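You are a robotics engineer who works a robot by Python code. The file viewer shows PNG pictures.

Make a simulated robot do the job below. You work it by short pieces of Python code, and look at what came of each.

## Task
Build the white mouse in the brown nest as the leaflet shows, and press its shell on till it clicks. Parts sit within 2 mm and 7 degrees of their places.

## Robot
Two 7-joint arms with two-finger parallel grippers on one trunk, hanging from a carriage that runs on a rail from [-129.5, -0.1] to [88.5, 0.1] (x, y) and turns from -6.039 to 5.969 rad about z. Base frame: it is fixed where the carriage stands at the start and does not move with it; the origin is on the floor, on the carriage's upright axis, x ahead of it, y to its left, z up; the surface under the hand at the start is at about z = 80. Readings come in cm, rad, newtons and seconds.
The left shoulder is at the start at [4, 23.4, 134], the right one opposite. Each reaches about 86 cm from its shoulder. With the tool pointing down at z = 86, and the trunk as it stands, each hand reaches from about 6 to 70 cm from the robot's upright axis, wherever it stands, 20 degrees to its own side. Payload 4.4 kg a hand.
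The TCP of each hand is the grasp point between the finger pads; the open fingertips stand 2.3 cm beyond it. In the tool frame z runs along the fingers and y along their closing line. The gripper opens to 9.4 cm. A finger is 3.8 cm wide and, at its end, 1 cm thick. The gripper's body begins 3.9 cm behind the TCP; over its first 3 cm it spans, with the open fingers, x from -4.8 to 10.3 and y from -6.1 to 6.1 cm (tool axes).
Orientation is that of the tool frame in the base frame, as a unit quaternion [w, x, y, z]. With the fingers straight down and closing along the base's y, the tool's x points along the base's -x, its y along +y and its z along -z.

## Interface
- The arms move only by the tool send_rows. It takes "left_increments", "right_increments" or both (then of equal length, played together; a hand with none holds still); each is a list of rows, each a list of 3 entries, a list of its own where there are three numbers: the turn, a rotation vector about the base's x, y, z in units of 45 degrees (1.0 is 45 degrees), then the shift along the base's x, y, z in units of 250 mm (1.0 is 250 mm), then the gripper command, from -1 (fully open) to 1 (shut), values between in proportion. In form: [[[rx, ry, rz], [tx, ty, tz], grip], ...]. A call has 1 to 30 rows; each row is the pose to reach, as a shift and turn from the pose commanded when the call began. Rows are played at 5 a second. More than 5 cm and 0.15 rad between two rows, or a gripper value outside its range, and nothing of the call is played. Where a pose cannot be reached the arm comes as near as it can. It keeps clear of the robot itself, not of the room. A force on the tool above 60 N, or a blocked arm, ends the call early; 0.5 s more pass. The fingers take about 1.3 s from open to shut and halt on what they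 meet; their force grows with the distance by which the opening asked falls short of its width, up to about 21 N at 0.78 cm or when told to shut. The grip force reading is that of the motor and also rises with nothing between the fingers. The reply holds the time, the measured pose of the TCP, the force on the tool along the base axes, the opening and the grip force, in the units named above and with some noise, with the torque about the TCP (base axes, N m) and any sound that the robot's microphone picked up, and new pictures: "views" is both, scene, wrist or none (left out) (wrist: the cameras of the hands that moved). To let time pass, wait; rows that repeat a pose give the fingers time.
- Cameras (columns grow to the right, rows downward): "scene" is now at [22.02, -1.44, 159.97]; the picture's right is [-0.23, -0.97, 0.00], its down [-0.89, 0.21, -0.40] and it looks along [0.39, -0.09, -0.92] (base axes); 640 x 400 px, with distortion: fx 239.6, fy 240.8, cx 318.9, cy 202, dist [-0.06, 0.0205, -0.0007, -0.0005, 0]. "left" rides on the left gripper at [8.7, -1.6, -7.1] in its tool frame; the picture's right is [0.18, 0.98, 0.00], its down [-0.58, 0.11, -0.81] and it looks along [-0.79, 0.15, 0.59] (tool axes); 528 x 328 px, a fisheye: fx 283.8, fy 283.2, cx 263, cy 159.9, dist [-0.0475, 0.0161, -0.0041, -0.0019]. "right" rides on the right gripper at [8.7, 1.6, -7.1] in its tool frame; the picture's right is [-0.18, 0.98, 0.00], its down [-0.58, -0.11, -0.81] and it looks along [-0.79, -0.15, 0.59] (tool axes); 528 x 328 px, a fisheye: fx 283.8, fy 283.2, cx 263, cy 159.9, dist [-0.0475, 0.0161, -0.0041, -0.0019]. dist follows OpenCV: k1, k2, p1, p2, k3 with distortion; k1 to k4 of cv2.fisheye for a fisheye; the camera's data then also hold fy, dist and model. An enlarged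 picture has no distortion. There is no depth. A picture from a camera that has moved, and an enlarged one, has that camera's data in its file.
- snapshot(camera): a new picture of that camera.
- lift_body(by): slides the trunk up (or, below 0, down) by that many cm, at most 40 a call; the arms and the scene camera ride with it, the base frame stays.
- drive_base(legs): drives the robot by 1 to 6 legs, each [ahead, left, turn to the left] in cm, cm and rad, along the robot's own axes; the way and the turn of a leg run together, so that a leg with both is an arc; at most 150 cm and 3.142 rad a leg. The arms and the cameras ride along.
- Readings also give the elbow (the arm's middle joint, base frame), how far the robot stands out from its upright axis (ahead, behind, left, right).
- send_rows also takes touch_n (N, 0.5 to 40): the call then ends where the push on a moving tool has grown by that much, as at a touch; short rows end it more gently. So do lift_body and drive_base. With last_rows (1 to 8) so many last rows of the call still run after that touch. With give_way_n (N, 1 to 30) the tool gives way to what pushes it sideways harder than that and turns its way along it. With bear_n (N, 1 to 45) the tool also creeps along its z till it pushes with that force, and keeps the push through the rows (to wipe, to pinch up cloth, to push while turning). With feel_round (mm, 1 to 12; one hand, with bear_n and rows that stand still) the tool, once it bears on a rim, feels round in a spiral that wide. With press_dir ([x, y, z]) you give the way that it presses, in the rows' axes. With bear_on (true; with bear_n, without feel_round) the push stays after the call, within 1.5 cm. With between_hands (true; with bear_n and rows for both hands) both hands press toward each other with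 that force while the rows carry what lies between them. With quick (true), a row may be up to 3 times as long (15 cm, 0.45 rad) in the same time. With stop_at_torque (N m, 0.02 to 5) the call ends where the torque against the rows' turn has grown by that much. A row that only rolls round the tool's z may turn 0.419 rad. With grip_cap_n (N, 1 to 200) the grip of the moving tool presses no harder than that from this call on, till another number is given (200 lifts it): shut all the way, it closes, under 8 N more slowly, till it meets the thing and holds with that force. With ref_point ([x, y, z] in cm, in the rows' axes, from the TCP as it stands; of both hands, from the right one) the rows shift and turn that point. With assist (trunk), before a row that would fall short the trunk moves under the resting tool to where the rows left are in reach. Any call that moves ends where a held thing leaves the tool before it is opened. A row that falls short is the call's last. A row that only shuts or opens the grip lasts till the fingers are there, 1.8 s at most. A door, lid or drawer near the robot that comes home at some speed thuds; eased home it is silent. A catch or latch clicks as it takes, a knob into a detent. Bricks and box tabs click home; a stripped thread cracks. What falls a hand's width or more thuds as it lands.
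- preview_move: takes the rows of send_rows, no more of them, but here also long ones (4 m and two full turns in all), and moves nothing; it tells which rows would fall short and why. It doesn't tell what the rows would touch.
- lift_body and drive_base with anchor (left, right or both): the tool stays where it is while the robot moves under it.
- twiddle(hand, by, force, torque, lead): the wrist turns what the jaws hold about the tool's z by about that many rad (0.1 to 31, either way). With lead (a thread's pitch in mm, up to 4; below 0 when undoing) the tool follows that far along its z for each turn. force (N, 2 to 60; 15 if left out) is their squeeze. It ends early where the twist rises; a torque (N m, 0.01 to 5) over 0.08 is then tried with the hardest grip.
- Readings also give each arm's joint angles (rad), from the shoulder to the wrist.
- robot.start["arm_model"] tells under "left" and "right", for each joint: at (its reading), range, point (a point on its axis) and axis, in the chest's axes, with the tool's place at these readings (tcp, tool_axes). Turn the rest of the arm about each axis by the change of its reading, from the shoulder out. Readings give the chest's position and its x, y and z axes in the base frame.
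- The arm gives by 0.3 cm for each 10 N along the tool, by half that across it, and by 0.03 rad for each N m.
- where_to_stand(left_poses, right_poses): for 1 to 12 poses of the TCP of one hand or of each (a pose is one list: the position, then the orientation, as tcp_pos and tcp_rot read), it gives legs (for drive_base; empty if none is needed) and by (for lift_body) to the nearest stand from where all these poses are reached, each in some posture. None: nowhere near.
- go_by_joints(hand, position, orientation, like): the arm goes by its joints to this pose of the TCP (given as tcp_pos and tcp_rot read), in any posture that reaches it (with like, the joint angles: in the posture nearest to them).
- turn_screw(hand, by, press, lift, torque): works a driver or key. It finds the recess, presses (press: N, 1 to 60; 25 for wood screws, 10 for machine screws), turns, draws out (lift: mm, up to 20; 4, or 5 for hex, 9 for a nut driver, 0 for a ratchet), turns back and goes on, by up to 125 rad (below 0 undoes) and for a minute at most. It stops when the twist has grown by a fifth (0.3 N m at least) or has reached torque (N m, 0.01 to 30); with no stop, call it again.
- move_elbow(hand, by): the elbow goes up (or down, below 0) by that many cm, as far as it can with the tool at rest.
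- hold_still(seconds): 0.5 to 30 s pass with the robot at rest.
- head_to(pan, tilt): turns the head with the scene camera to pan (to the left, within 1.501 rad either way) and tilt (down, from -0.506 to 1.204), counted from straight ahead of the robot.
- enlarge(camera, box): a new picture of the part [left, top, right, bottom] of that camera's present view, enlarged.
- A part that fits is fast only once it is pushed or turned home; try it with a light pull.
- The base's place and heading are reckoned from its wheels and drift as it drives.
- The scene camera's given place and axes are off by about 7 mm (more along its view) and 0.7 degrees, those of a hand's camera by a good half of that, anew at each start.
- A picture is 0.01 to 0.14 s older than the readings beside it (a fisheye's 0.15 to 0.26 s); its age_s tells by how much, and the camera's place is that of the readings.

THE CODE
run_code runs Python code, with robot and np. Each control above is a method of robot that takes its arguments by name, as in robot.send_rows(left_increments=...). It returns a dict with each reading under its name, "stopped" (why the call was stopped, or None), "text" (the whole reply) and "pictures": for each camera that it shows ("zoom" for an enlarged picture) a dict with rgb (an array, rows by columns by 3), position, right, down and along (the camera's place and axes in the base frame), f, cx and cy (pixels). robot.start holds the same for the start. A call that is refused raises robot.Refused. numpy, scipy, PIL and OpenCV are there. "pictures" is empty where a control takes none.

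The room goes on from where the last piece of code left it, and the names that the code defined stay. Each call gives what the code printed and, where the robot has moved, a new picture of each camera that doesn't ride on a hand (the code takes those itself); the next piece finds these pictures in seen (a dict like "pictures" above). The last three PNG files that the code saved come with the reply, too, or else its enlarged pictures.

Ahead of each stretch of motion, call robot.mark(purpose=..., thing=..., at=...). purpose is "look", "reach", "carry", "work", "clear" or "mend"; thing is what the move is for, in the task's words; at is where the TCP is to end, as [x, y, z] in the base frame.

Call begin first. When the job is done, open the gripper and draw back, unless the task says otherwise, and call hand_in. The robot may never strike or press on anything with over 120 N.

Request:
begin()

```text
The code runs in /workdir/runs/start0.
time: 0.0
left_tcp_pos: [56.58, 24.14, 114.42]
left_tcp_rot: [0.0, -0.001, 1.0, 0.001]
left_ft_force: [-0.2, 0.3, 0.3]
left_wrist_torque: [0.0, -0.01, 0.03]
left_finger_gap: 9.39
left_gripper_force: 0.0
left_joint angles: [0.993, 0.585, -0.761, 1.632, 1.075, -2.011, 0.737]
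left_elbow: [32.19, 42.24, 118.1]
right_tcp_pos: [57.16, -23.43, 106.81]
right_tcp_rot: [-0.001, 0.001, 1.0, 0.0]
right_ft_force: [0.5, 0.5, -0.1]
right_wrist_torque: [0.01, 0.0, 0.02]
right_finger_gap: 9.4
right_gripper_force: 0.0
right_joint angles: [0.778, 0.438, -0.565, 1.562, 0.771, -2.011, 0.56]
right_elbow: [30.24, -37.87, 111.2]
trunk travel left (down, up): [-47.7, 29.3]
robot x, y, heading: [0.29, -0.33, 0.002]
stands out: [62.6, 9.4, 50.8, 45.9]
chest position: [0.05, 0.07, 133.96]
chest axes: [[1.0, 0.0, 0.0], [0.0, 1.0, 0.0], [0.0, 0.0, 1.0]]
head pan, tilt: [-0.234, 1.162]
at 0 s; pictures: scene
```

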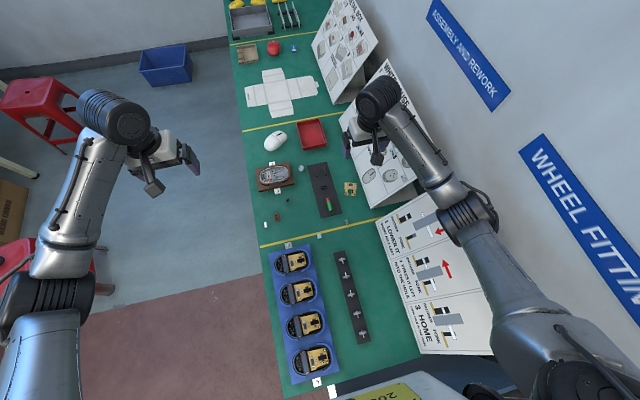

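```python
from PIL import Image
import json
print(robot.start.keys())
p=robot.start['pictures']['scene']
print({k:v for k,v in p.items() if k!='rgb'})
print(robot.start['arm_model'])
def save(pic,name):
    Image.fromarray(pic['rgb']).save(name)
r=robot.enlarge(camera='scene',box=[240,105,380,245]); z1=r['pictures']['zoom']; save(z1,'a.png'); print(z1['rgb'].shape, r['text'])
r=robot.enlarge(camera='scene',box=[320,50,480,220]); z2=r['pictures']['zoom']; save(z2,'b.png')
r=robot.enlarge(camera='scene',box=[200,0,520,400]); z3=r['pictures']['zoom']; save(z3,'c.png')
```

```text
dict_keys(['stopped', 'text', 'time', 'left_tcp_pos', 'left_tcp_rot', 'left_ft_force', 'left_wrist_torque', 'left_finger_gap', 'left_gripper_force', 'left_joint angles', 'left_elbow', 'right_tcp_pos', 'right_tcp_rot', 'right_ft_force', 'right_wrist_torque', 'right_finger_gap', 'right_gripper_force', 'right_joint angles', 'right_elbow', 'trunk travel left (down, up)', 'robot x, y, heading', 'stands out', 'chest position', 'chest axes', 'head pan, tilt', 'pictures', 'arm_model'])
{'position': array([ 22.02,  -1.44, 159.97]), 'right': array([-0.2316, -0.9728,  0.    ]), 'down': array([-0.893 ,  0.2126, -0.3968]), 'along': array([ 0.386 , -0.0919, -0.9179]), 'f': 239.6, 'cx': 318.9, 'cy': 202.0, 'fy': 240.8, 'dist': array([-0.06  ,  0.0205, -0.0007, -0.0005,  0.    ]), 'model': 'radial', 'age_s': 0.11}
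{'left': {'at': [0.99344, 0.58451, -0.76166, 1.63101, 1.0753, -2.0101, 0.73618], 'range': [[-1.15192, 2.96706], [-0.40143, 2.56563], [-2.56563, 2.56563], [0.03491, 2.51327], [-2.86234, 2.86234], [-2.00713, 2.00713], [-3.00197, 3.00197]], 'point': [[4.0, 16.14, 0.0], [4.0, 23.43, 0.0], [11.85, 29.63, -5.11], [32.4, 42.3, -15.8], [41.7, 37.59, -12.71], [56.55, 24.13, -3.3], [56.55, 24.13, -8.8]], 'axis': [[0.0, -1.0, 0.0], [0.5458, 0.0, 0.8379], [-0.6988, -0.5518, 0.4552], [-0.042, -0.6035, -0.7962], [-0.6707, 0.6077, -0.4252], [-0.6714, -0.7411, 0.0], [0.0, 0.0, 1.0]], 'slides': [False, False, False, False, False, False, False], 'tcp': [56.55, 24.14, -19.5], 'tool_axes': [[-1.0, -0.0001, 0.0], [-0.0001, 1.0, 0.0], [0.0, 0.0, -1.0]]}, 'right': {'at': [0.77842, 0.43755, -0.56531, 1.56137, 0.77056, -2.0101, 0.56008], 'range': [[-1.15192, 2.96706], [-0.40143, 2.56563], [-2.56563, 2.56563], [0.03491, 2.51327], [-2.86234, 2.86234], [-2.00713, 2.00713], [-3.00197, 3.00197]], 'point': [[4.0, -16.14, 0.0], [4.0, -23.44, 0.0], [11.15, -28.2, -7.24], [30.2, -37.79, -22.8], [40.15, -34.11, -20.41], [57.12, -23.46, -11.0], [57.12, -23.47, -16.5]], 'axis': [[0.0, -1.0, 0.0], [-0.7121, 0.0, -0.7021], [0.636, -0.4237, -0.645], [0.1302, -0.7649, 0.6309], [0.7666, 0.4812, 0.4251], [0.5314, -0.8471, 0.0005], [0.0002, -0.0005, -1.0]], 'slides': [False, False, False, False, False, False, False], 'tcp': [57.12, -23.47, -27.2], 'tool_axes': [[-1.0, -0.0003, -0.0002], [-0.0003, 1.0, -0.0005], [0.0002, -0.0005, -1.0]]}}
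(397, 640, 3) 2.81 times; it has an f, cx and cy of its own
at 0 s; pictures: a.png, b.png, c.png
```

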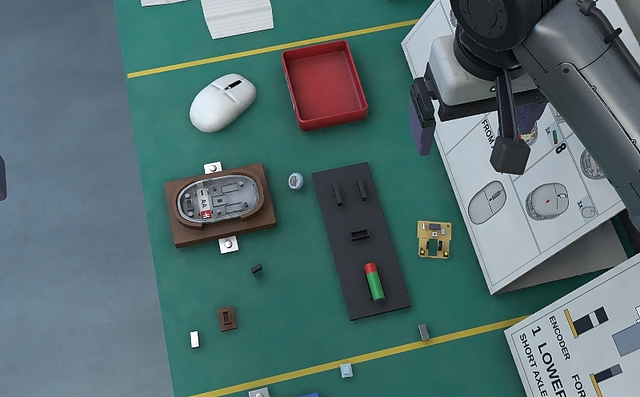

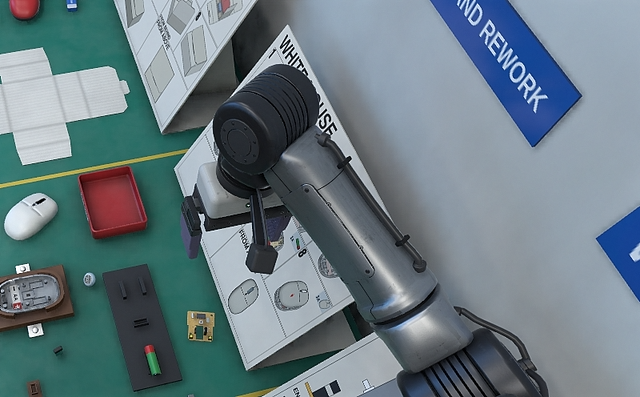

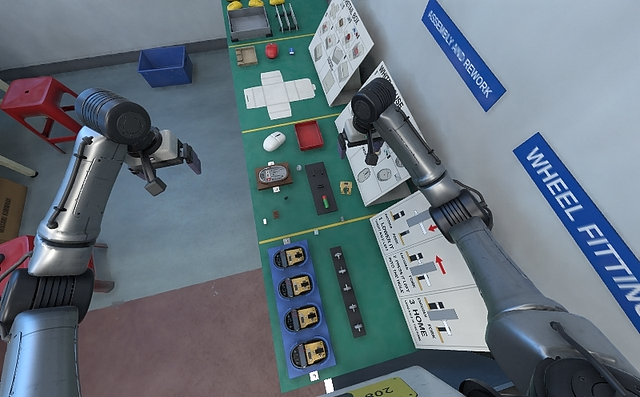

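```python
r=robot.snapshot(camera='right'); pr=r['pictures']['right']; save(pr,'a.png'); print({k:v for k,v in pr.items() if k!='rgb'})
r=robot.snapshot(camera='left'); pl=r['pictures']['left']; save(pl,'b.png')
r=robot.enlarge(camera='scene',box=[250,150,360,235]); z3=r['pictures']['zoom']; save(z3,'c.png'); print(r['text'])
```

```text
{'position': array([ 48.29, -21.93, 113.99]), 'right': array([ 0.1838,  0.983 , -0.0024]), 'down': array([ 0.5808, -0.1067,  0.807 ]), 'along': array([ 0.793 , -0.1497, -0.5906]), 'f': 283.8, 'cx': 263.0, 'cy': 159.9, 'fy': 283.2, 'dist': array([-0.0475,  0.0161, -0.0041, -0.0019]), 'model': 'fisheye', 'age_s': 0.152}
4.66 times; it has an f, cx and cy of its own
at 0 s; pictures: a.png, b.png, c.png
```

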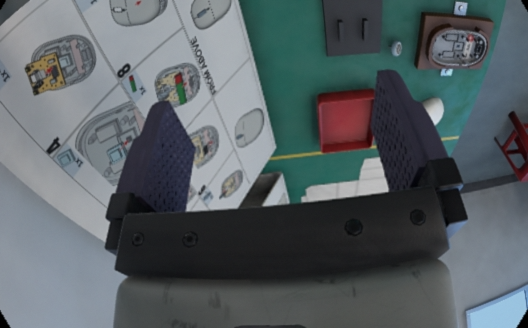

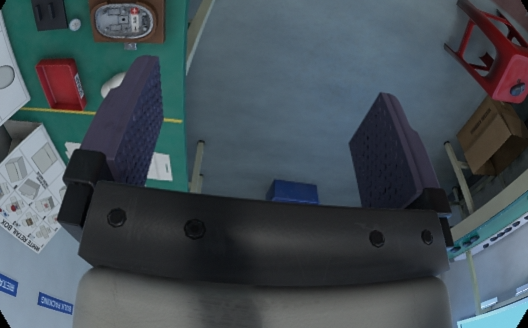

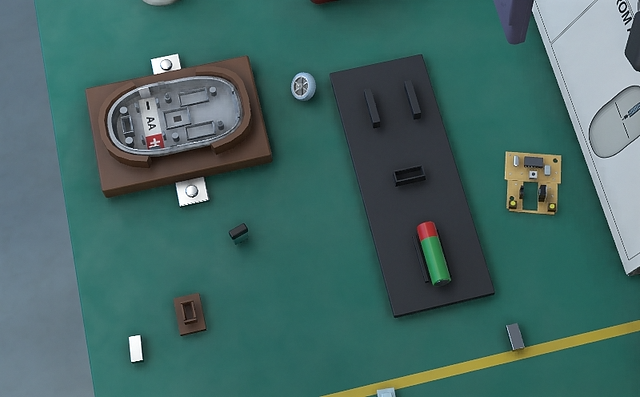

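```python
def zoom(cam,box,name=None,rot=0,scale=1):
    r=robot.enlarge(camera=cam,box=[int(b) for b in box]); z=r['pictures']['zoom']
    if name:
        im=Image.fromarray(z['rgb'])
        if scale!=1: im=im.resize((int(im.width*scale),int(im.height*scale)),Image.LANCZOS)
        if rot: im=im.rotate(rot,expand=True,resample=Image.BICUBIC)
        im.save(name)
    return z
z=zoom('right',[0,0,290,220],'a.png',180,1.8)
z=zoom('right',[0,0,160,120],'b.png',180,1.8)
z=zoom('right',[120,0,280,120],'c.png',180,1.8)
```

```text
at 0 s; pictures: a.png, b.png, c.png
```

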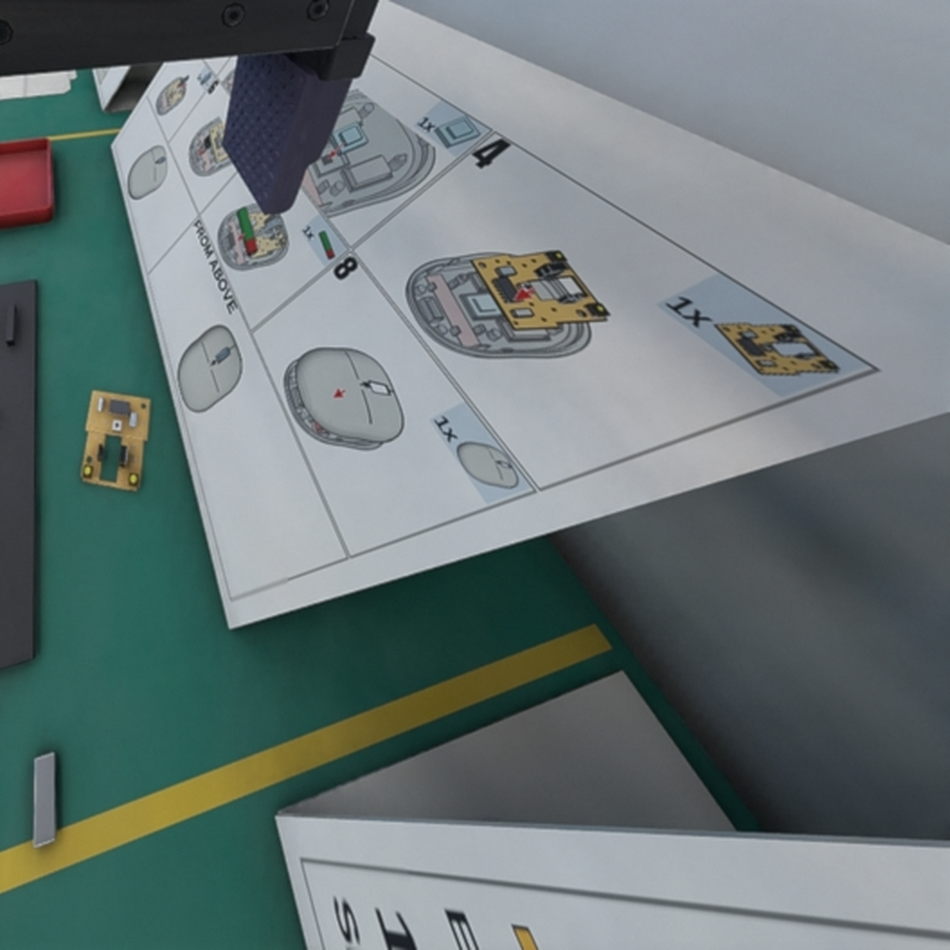

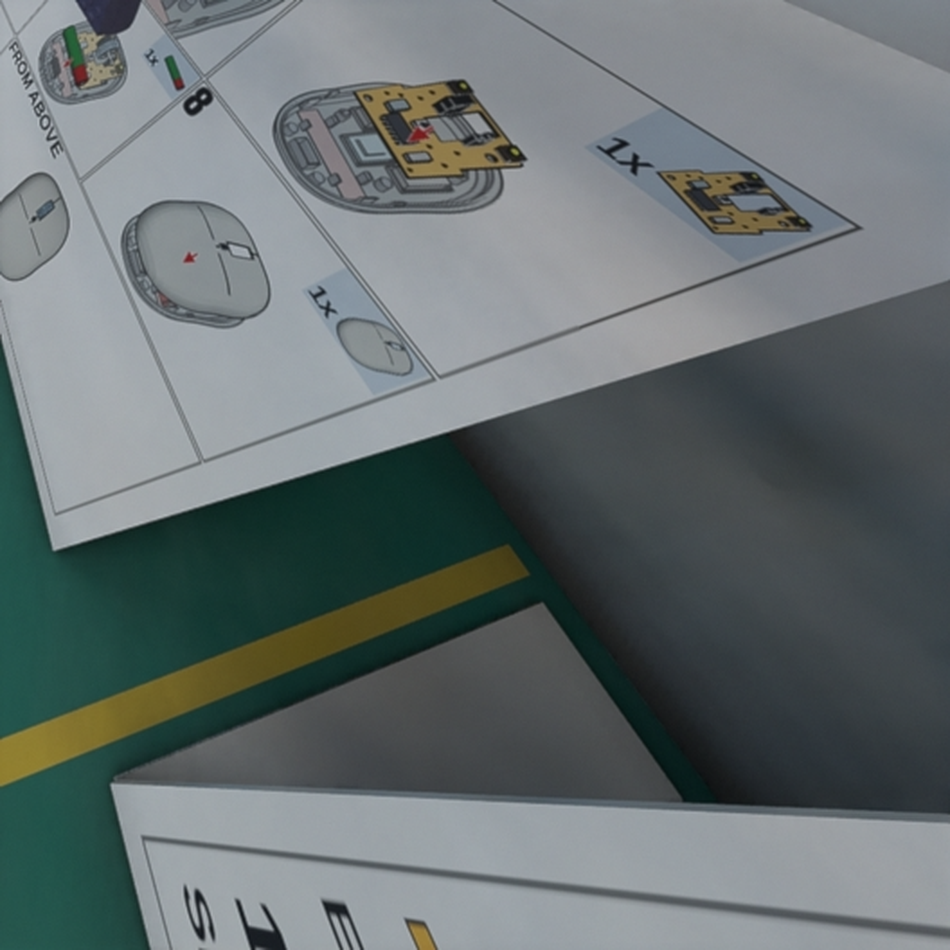

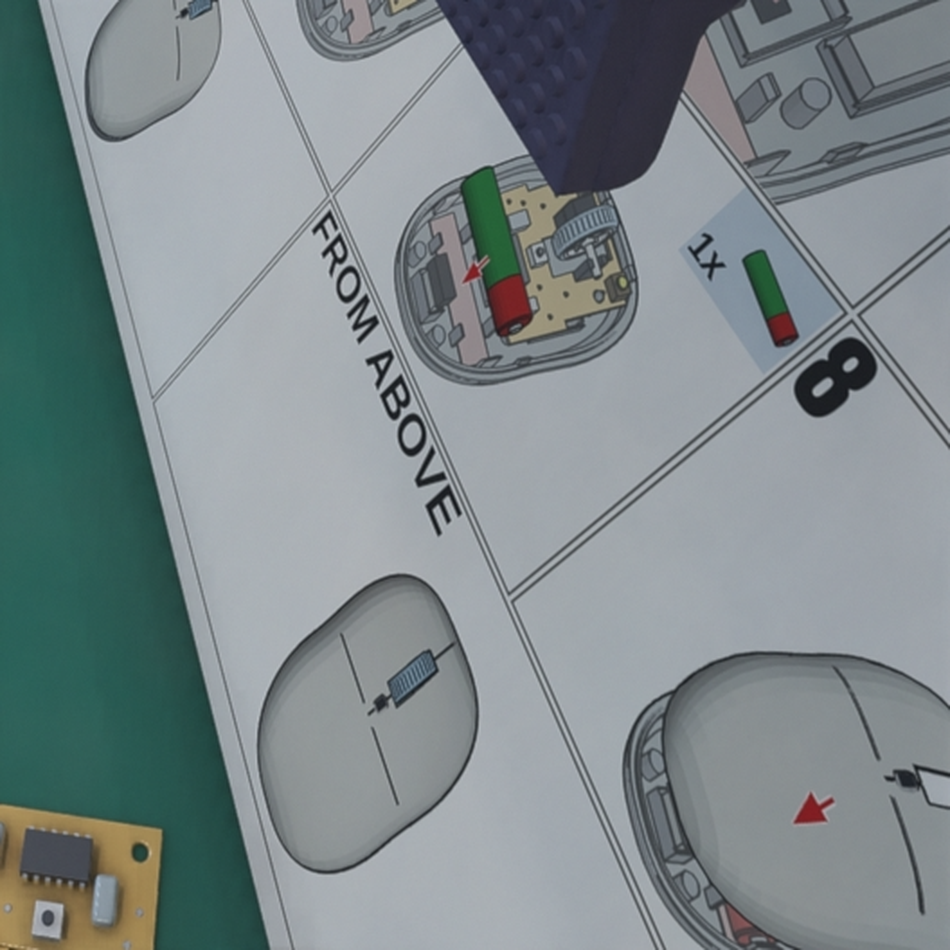

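```python
import cv2
from scipy.spatial.transform import Rotation as Rot
def ray(p,u,v):
    f=p['f']; fy=p.get('fy',f)
    pts=np.array([[[u,v]]],float)
    K=np.array([[f,0,p['cx']],[0,fy,p['cy']],[0,0,1]])
    m=p.get('model',None)
    if m=='fisheye': x,y=cv2.fisheye.undistortPoints(pts,K,np.array(p['dist']))[0,0]
    elif m=='radial': x,y=cv2.undistortPoints(pts,K,np.array(p['dist']))[0,0]
    else: x,y=(u-p['cx'])/f,(v-p['cy'])/fy
    d=np.array(p['along'])+x*np.array(p['right'])+y*np.array(p['down'])
    return np.array(p['position'],float),d/np.linalg.norm(d)
def hit(p,u,v,z):
    o,d=ray(p,u,v); return o+d*(z-o[2])/d[2]
def proj(p,P):
    P=np.atleast_2d(np.array(P,float))-np.array(p['position'])
    X=P@np.array(p['right']);Y=P@np.array(p['down']);Z=P@np.array(p['along'])
    f=p['f']; fy=p.get('fy',f); m=p.get('model',None)
    x=X/Z;y=Y/Z
    if m=='fisheye':
        r=np.hypot(X,Y)+1e-12; th=np.arctan2(r,Z); k=p['dist']
        td=th*(1+k[0]*th**2+k[1]*th**4+k[2]*th**6+k[3]*th**8); x=X/r*td; y=Y/r*td
    elif m=='radial':
        k=p['dist']; r2=x*x+y*y; s=1+k[0]*r2+k[1]*r2*r2+k[4]*r2**3
        x,y=x*s+2*k[2]*x*y+k[3]*(r2+2*x*x), y*s+k[2]*(r2+2*y*y)+2*k[3]*x*y
    return np.stack([p['cx']+f*x,p['cy']+fy*y],-1)
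def ortho(p,cx,cy,z,hw,n=900,grid=1.0,name=None):
    # top view: up=+x, left=+y
    s=2*hw/n
    jj,ii=np.meshgrid(np.arange(n),np.arange(n))
    P=np.stack([cx+hw-(ii+.5)*s, cy+hw-(jj+.5)*s, np.full(ii.shape,z)],-1).reshape(-1,3)
    uv=proj(p,P).reshape(n,n,2).astype(np.float32)
    im=cv2.remap(np.ascontiguousarray(p['rgb']),uv[...,0],uv[...,1],cv2.INTER_CUBIC)
    if grid:
        ov=im.copy()
        for gx in np.arange(np.ceil((cx-hw)/grid)*grid,cx+hw,grid):
            i=int(round((cx+hw-gx)/s-.5)); cv2.line(ov,(0,i),(n,i),(255,255,0),1)
        for gy in np.arange(np.ceil((cy-hw)/grid)*grid,cy+hw,grid):
            j=int(round((cy+hw-gy)/s-.5)); cv2.line(ov,(j,0),(j,n),(255,255,0),1)
        im=cv2.addWeighted(im,.75,ov,.25,0)
        for gx in np.arange(np.ceil((cx-hw)/grid)*grid,cx+hw,grid):
            i=int(round((cx+hw-gx)/s-.5)); cv2.putText(im,'%g'%round(gx,2),(2,i-2),0,.4,(255,255,0),1)
        for gy in np.arange(np.ceil((cy-hw)/grid)*grid,cy+hw,grid):
            j=int(round((cy+hw-gy)/s-.5)); cv2.putText(im,'%g'%round(gy,2),(j+2,12),0,.4,(255,255,0),1)
    if name: Image.fromarray(im).save(name)
    return im
S={}
S['all']=zoom('scene',[240,105,380,255])
print({k:v for k,v in S['all'].items() if k!='rgb'})
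ortho(S['all'],68,-5,80,26,1000,5,'a.png')
S['nest']=zoom('scene',[250,155,315,195],'b.png',0,1.8)
S['small']=zoom('scene',[255,192,335,245],'c.png',0,1.8)
```

```text
{'position': array([ 22.02,  -1.44, 159.97]), 'right': array([-0.2316, -0.9728,  0.    ]), 'down': array([-0.893 ,  0.2126, -0.3968]), 'along': array([ 0.386 , -0.0919, -0.9179]), 'f': 629.0, 'cx': 343.7, 'cy': 256.9, 'age_s': 0.11}
at 0 s; pictures: a.png, b.png, c.png
```

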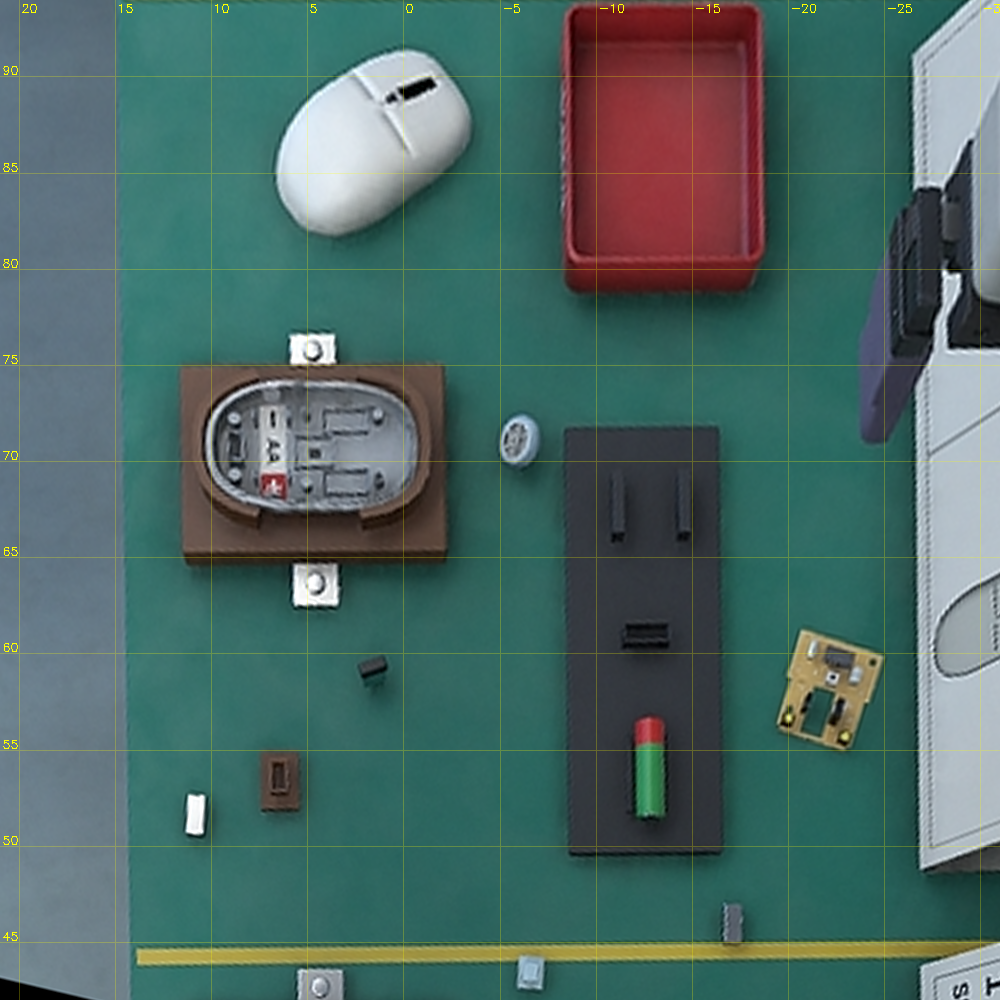

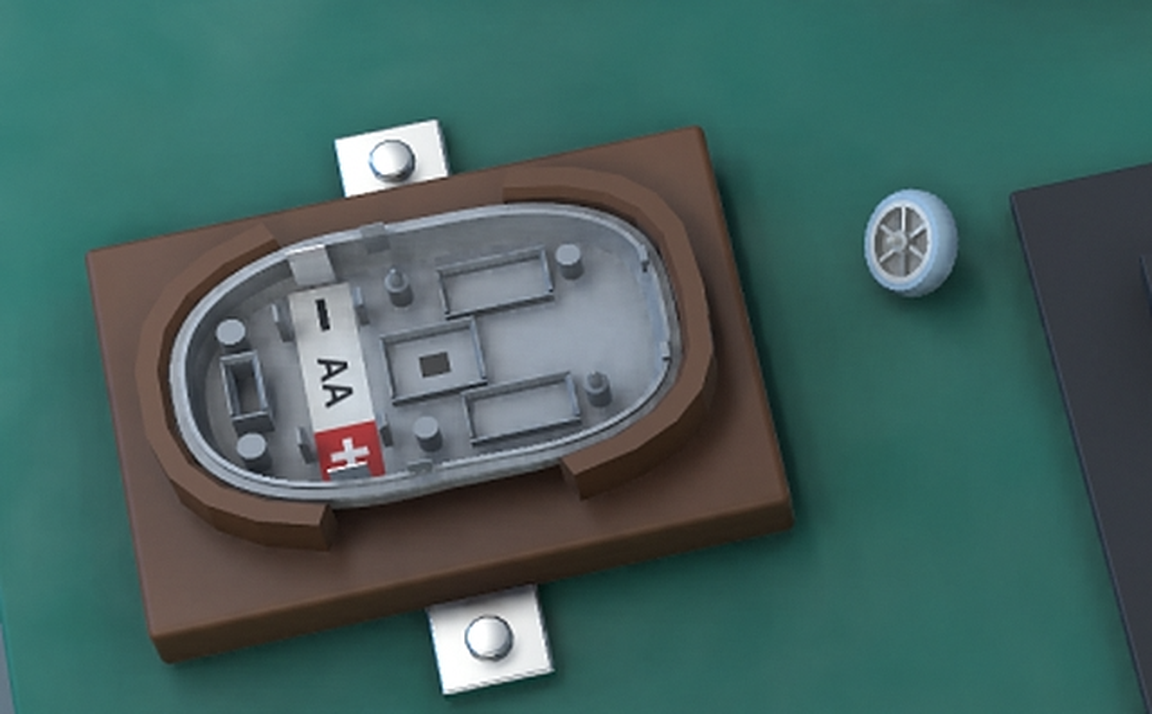

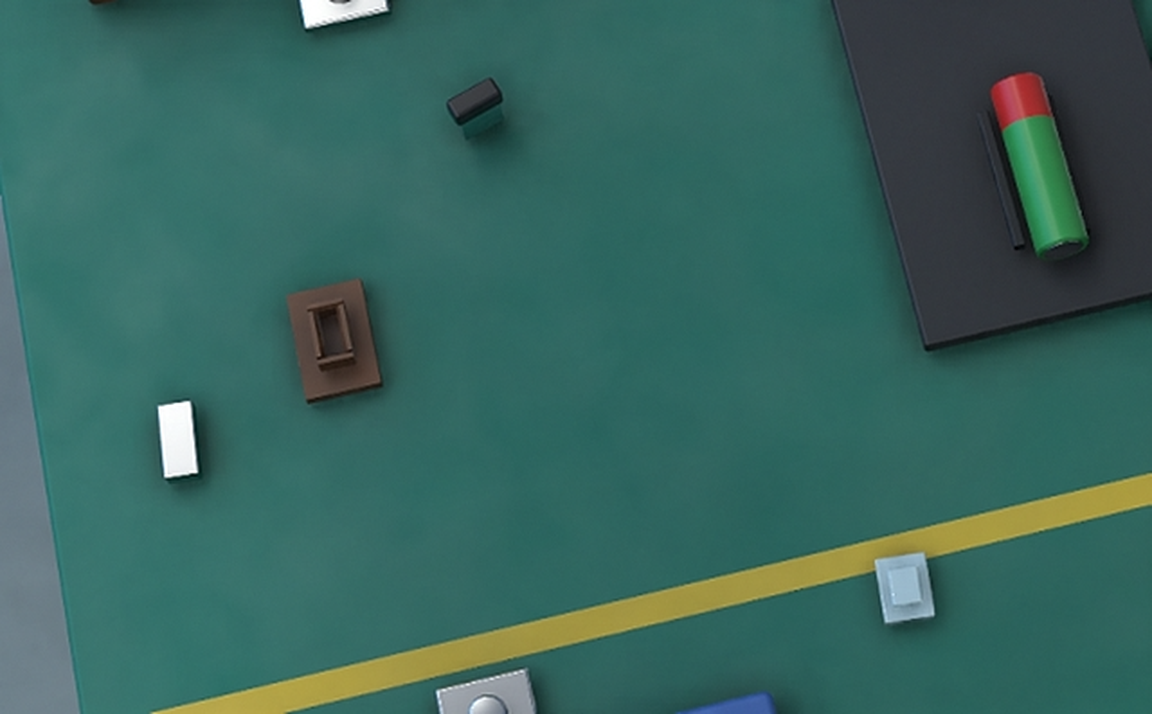

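```python
def zoomat(cam,P,half_px,name=None,scale=1,rot=0,base=None):
    if base is None: base=robot.snapshot(camera=cam)['pictures'][cam]
    u,v=proj(base,P)[0]
    H,W=base['rgb'].shape[:2]
    hx=half_px*(1.6 if cam=='scene' else 1)
    box=[max(0,u-hx),max(0,v-half_px),min(W,u+hx),min(H,v+half_px)]
    return zoom(cam,box,name,rot,scale)
def crop(p,P,half_cm,n=400):
    u,v=proj(p,P)[0]; d=np.dot(np.array(P)-p['position'],p['along'])
    h=half_cm*p['f']/d
    M=np.array([[2*h/n,0,u-h],[0,2*h/n,v-h]])
    return cv2.warpAffine(np.ascontiguousarray(p['rgb']),M,(n,n),flags=cv2.INTER_CUBIC|cv2.WARP_INVERSE_MAP)
def sheet(ims,name,cols=3):
    h=max(i.shape[0] for i in ims); w=max(i.shape[1] for i in ims)
    rows=(len(ims)+cols-1)//cols
    o=np.zeros((rows*h,cols*w,3),np.uint8)
    for k,i in enumerate(ims): o[(k//cols)*h:(k//cols)*h+i.shape[0],(k%cols)*w:(k%cols)*w+i.shape[1]]=i
    Image.fromarray(o).save(name)
parts={'w1':[51.6,10.8,80],'w2':[46,-17.1,80],'lens':[43.4,-6.6,80],'pcb':[58,-22.2,80],'wheel':[71,-6,80],'rx':[59,1.6,80],'bat':[54,-12.8,80],'shell':[86.5,1.6,80],'nest':[70.5,4.7,80]}
hs={'w1':2,'w2':2,'lens':2,'pcb':4,'wheel':2,'rx':2,'bat':4,'shell':6.5,'nest':6.5}
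S0={}
for k,P in parts.items(): S0[k]=zoomat('scene',P,22,base=p)
print(S0['w1']['f'])
sheet([crop(S0[k],parts[k],hs[k]) for k in parts],'a.png')
R0={}
R0['wheel']=zoom('right',[372,23,422,73]); R0['nest']=zoom('right',[415,5,497,87]); R0['pcb']=zoom('right',[200,0,340,100])
L0={'wheel':zoom('left',[50,0,100,50]),'nest':zoom('left',[88,0,168,60])}
sheet([R0['wheel']['rgb'],R0['nest']['rgb'],L0['wheel']['rgb'],L0['nest']['rgb']],'b.png',2)
for d in (R0,L0):
    for k in d: print(k,{a:b for a,b in d[k].items() if a!='rgb'},d[k]['rgb'].shape)
```

```text
2149.5
wheel {'position': array([ 48.29, -21.93, 113.99]), 'right': array([ 0.1838,  0.983 , -0.0024]), 'down': array([ 0.5808, -0.1067,  0.807 ]), 'along': array([ 0.793 , -0.1497, -0.5906]), 'f': 1806.6, 'cx': -765.6, 'cy': 1127.8, 'age_s': 0.152} (528, 528, 3)
nest {'position': array([ 48.29, -21.93, 113.99]), 'right': array([ 0.1838,  0.983 , -0.0024]), 'down': array([ 0.5808, -0.1067,  0.807 ]), 'along': array([ 0.793 , -0.1497, -0.5906]), 'f': 688.2, 'cx': -428.0, 'cy': 683.6, 'age_s': 0.152} (528, 528, 3)
pcb {'position': array([ 48.29, -21.93, 113.99]), 'right': array([ 0.1838,  0.983 , -0.0024]), 'down': array([ 0.5808, -0.1067,  0.807 ]), 'along': array([ 0.793 , -0.1497, -0.5906]), 'f': 909.9, 'cx': 235.9, 'cy': 665.3, 'age_s': 0.152} (528, 528, 3)
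wheel {'position': array([ 47.93,  22.42, 121.66]), 'right': array([-1.851e-01,  9.827e-01, -1.000e-04]), 'down': array([0.5818, 0.1096, 0.8059]), 'along': array([ 0.792 ,  0.149 , -0.5921]), 'f': 1129.8, 'cx': 1328.6, 'cy': 1034.1, 'age_s': 0.213} (528, 528, 3)
nest {'position': array([ 47.93,  22.42, 121.66]), 'right': array([-1.851e-01,  9.827e-01, -1.000e-04]), 'down': array([0.5818, 0.1096, 0.8059]), 'along': array([ 0.792 ,  0.149 , -0.5921]), 'f': 1079.4, 'cx': 925.7, 'cy': 897.6, 'age_s': 0.213} (528, 528, 3)
at 0 s; pictures: a.png, b.png
```

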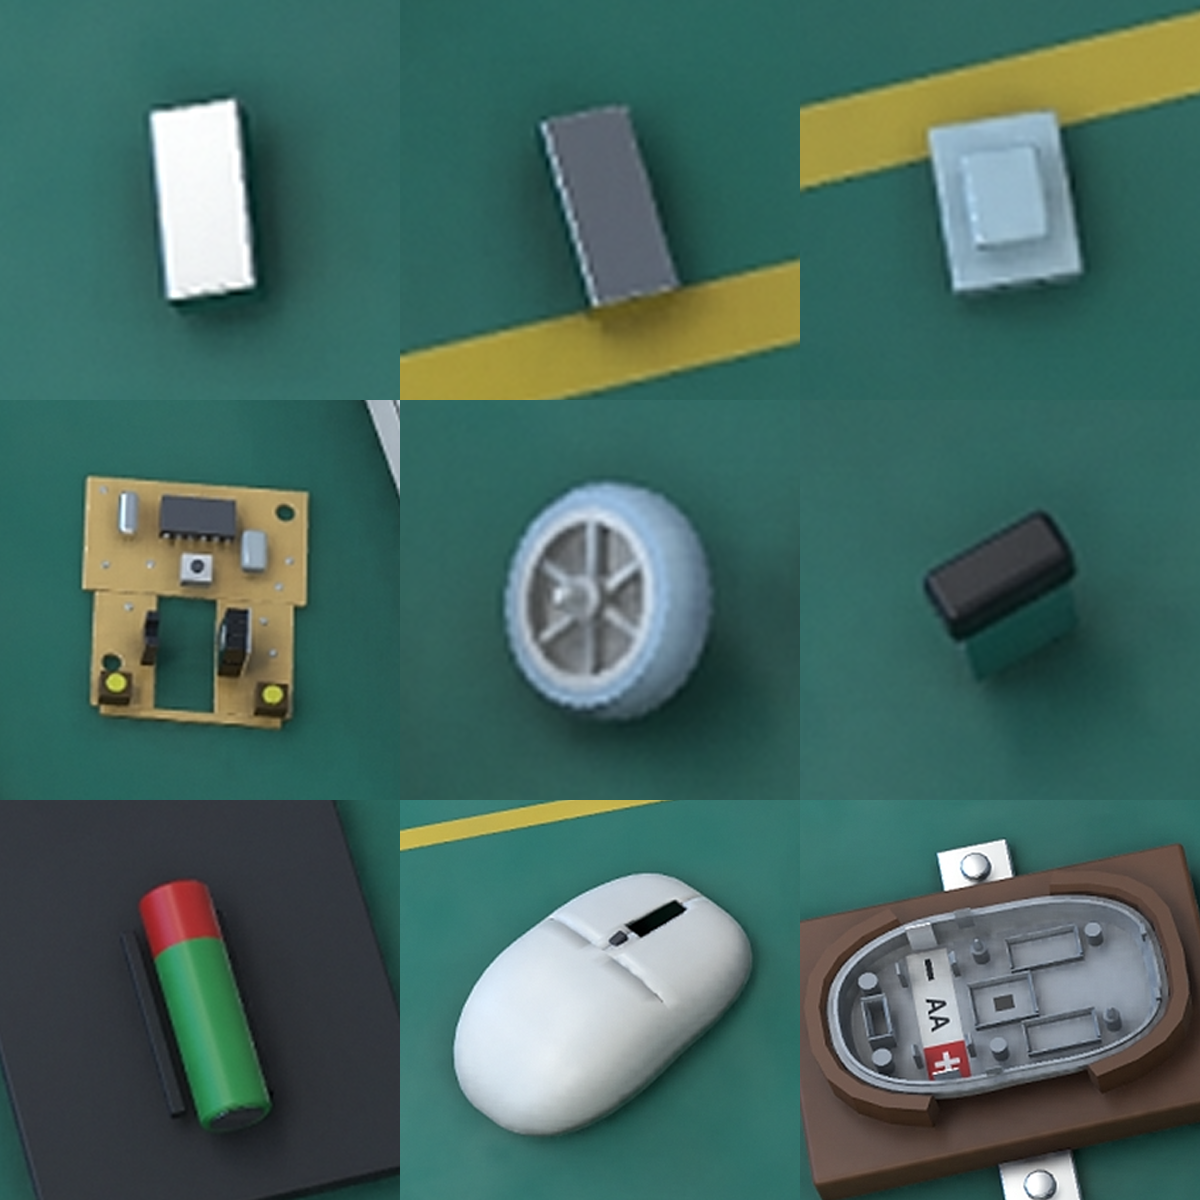

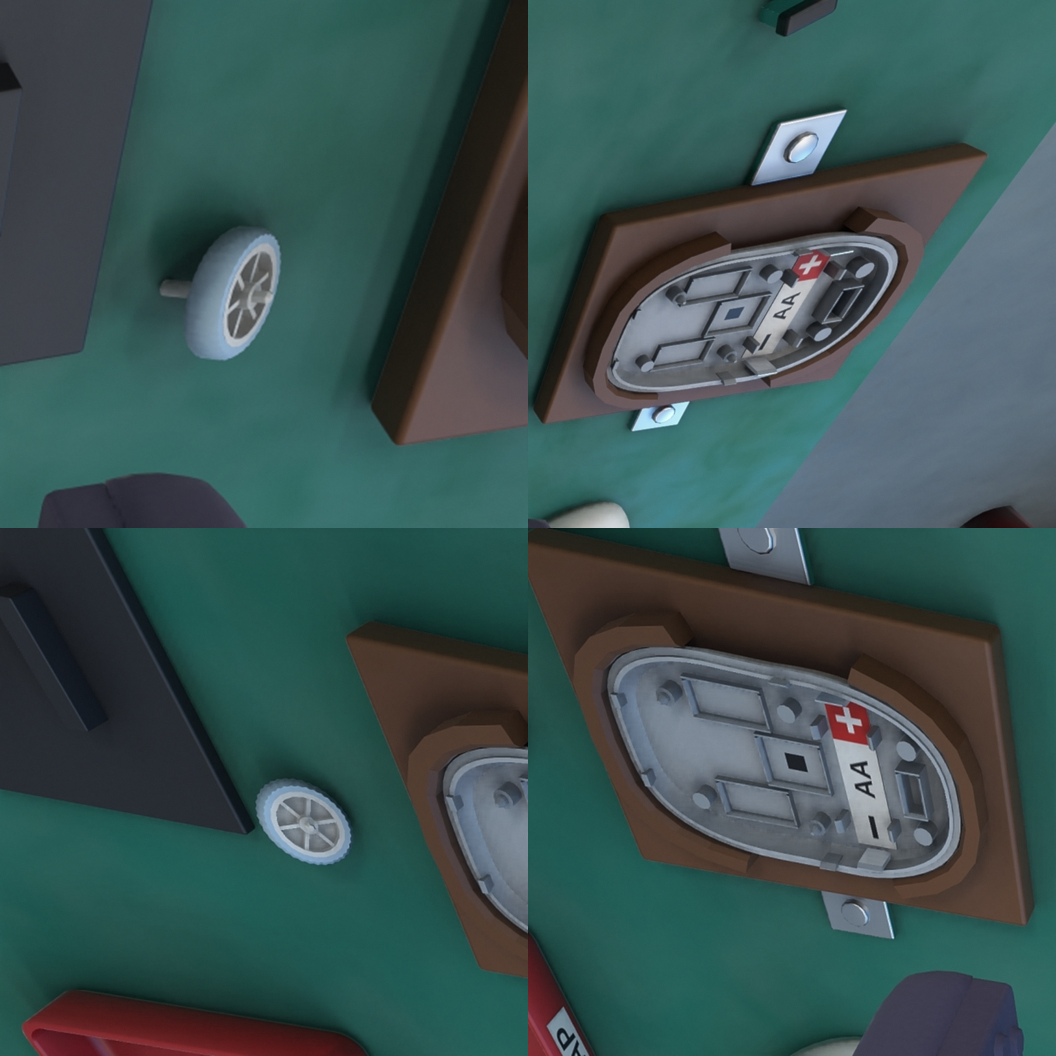

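```python
S['leaf']=zoom('scene',[345,140,445,215],'a.png',0,2)
R0['leaf']=zoom('right',[0,0,290,220],'b.png',0,2)
S['post']=zoom('scene',[360,180,520,370],'c.png',90,2)
```

```text
at 0 s; pictures: a.png, b.png, c.png
```

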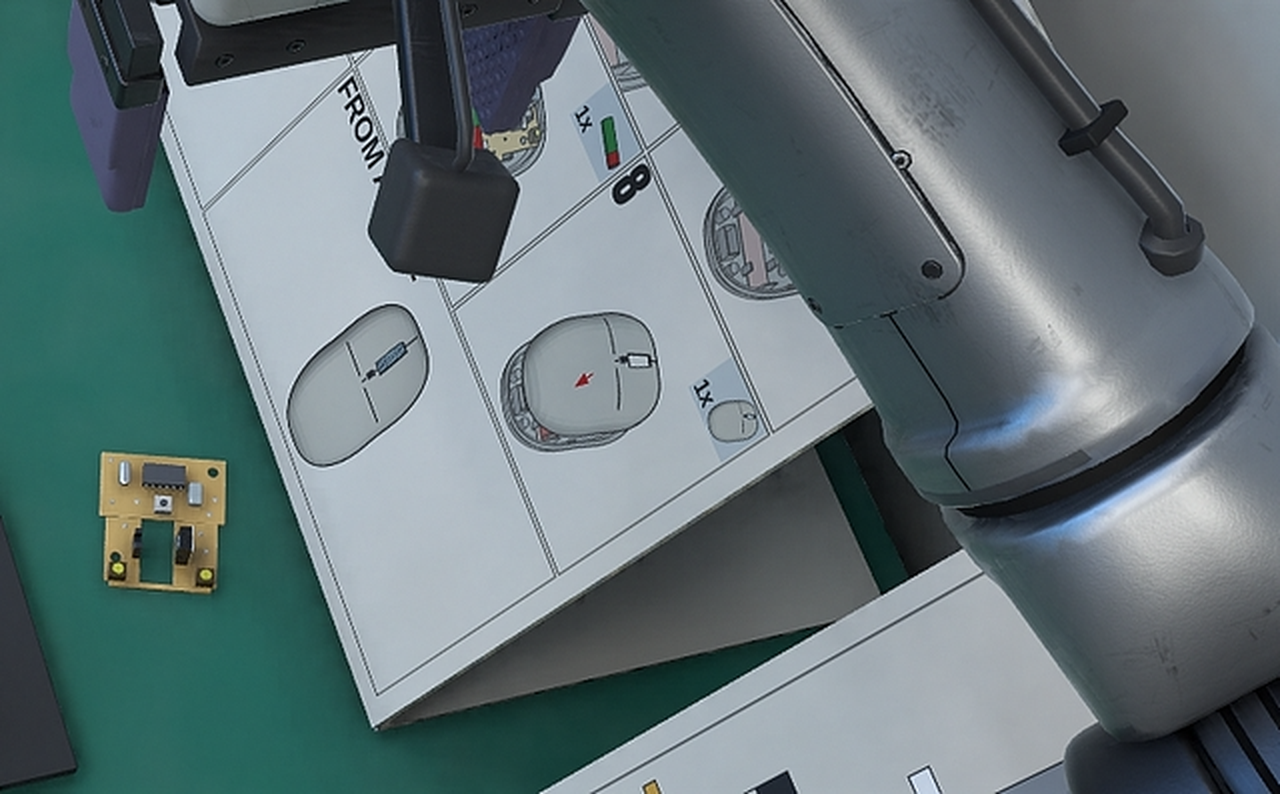

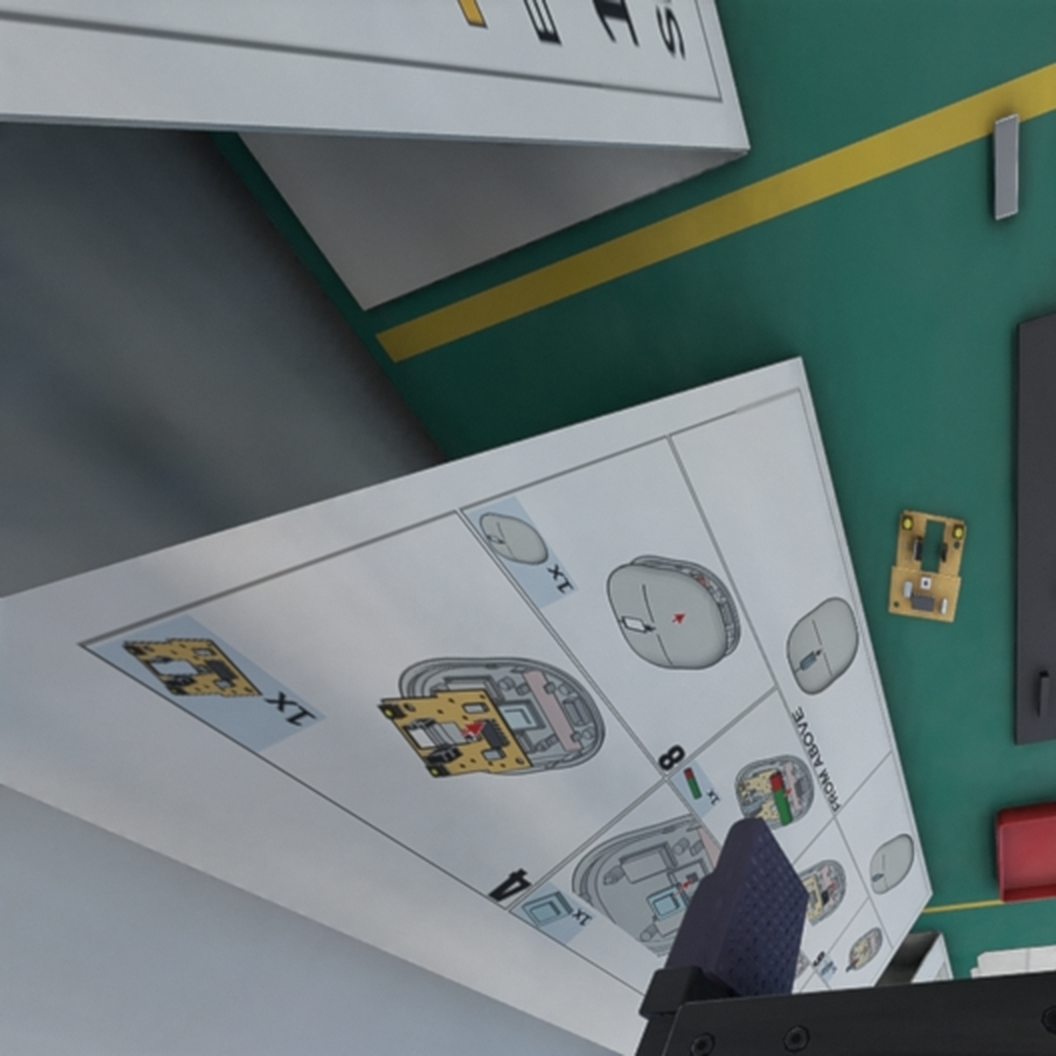

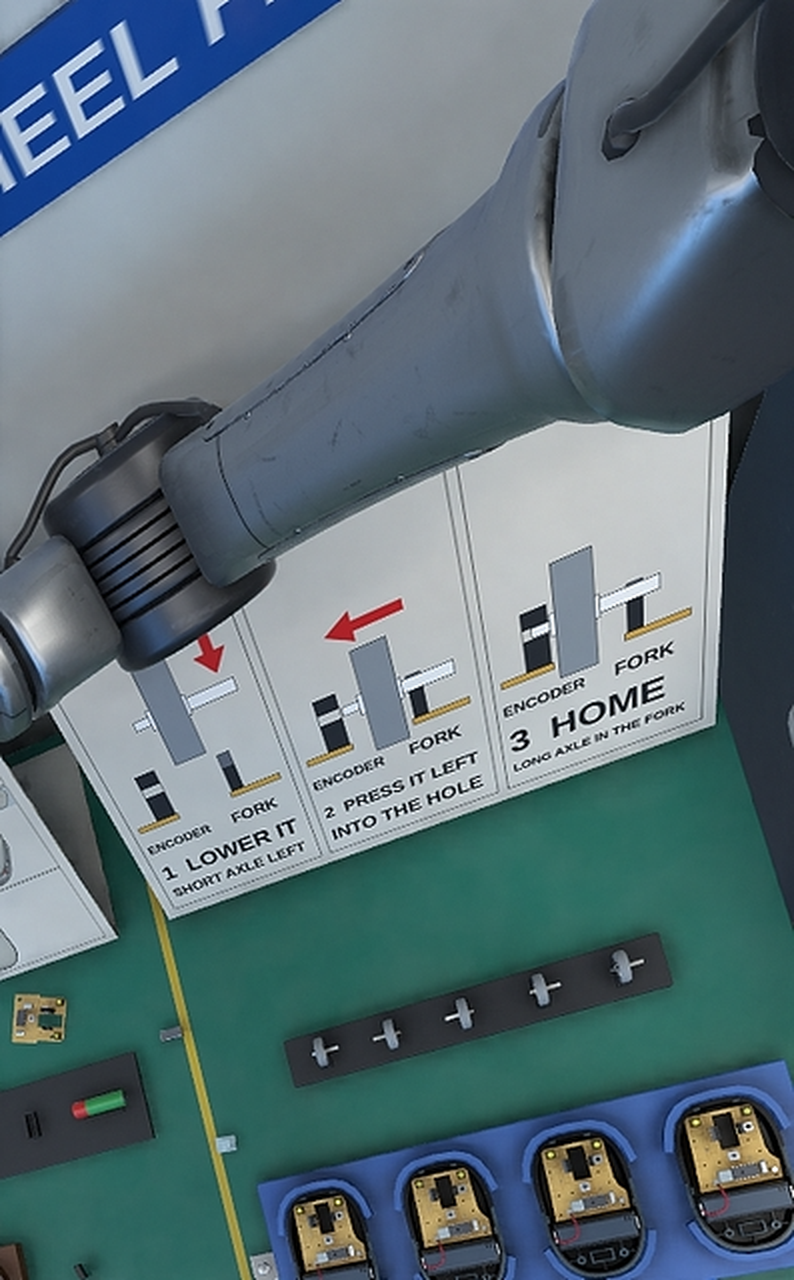

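```python
np.set_printoptions(precision=3,suppress=True,linewidth=160)
def tri(obs):
    A=np.zeros((3,3));b=np.zeros(3);rs=[]
    for p_,u,v in obs:
        o,d=ray(p_,u,v);M=np.eye(3)-np.outer(d,d);A+=M;b+=M@o;rs.append((o,M))
    X=np.linalg.solve(A,b)
    return X,[round(float(np.linalg.norm(M@(X-o))),3) for o,M in rs]
for a,b in [((375,729),(801,357)),((555,575),(670,436)),((771,432),(459,510)),((645,153),(668,778)),((453,309),(777,688)),((101,452),(952,622)),((227,460),(888,612))]:
    print(tri([(S['leaf'],a[0]/2,a[1]/2),(R0['leaf'],b[0]/2,b[1]/2)]))
print(hit(R0['leaf'],364/2,310/2,80),hit(R0['leaf'],749/2,150/2,80))
o,d=ray(p,387,58); print(o+d*(91-o[0])/d[0])
# fingers
Fz=zoom('right',[100,60,460,300],'a.png',0,2)
F1=zoom('right',[120,85,210,175]);F2=zoom('right',[345,55,435,145])
sheet([F1['rgb'],F2['rgb']],'b.png',2)
z=zoom('right',[240,0,290,20],'c.png',0,2)
```

```text
(array([ 48.179, -26.963,  81.056]), [0.347, 0.347])
(array([ 48.924, -31.093,  90.039]), [0.279, 0.279])
(array([ 48.847, -35.144,  97.613]), [0.062, 0.062])
(array([ 57.726, -34.422,  98.573]), [0.182, 0.182])
(array([ 57.46 , -30.228,  92.345]), [0.333, 0.333])
(array([ 61.618, -21.277,  78.342]), [0.396, 0.396])
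(array([ 59.84 , -25.559,  79.208]), [0.442, 0.442])
[ 43.069 -46.791  80.   ] [ 42.983 -27.529  80.   ]
[ 91.    -41.729 106.103]
at 0 s; pictures: a.png, b.png, c.png
```

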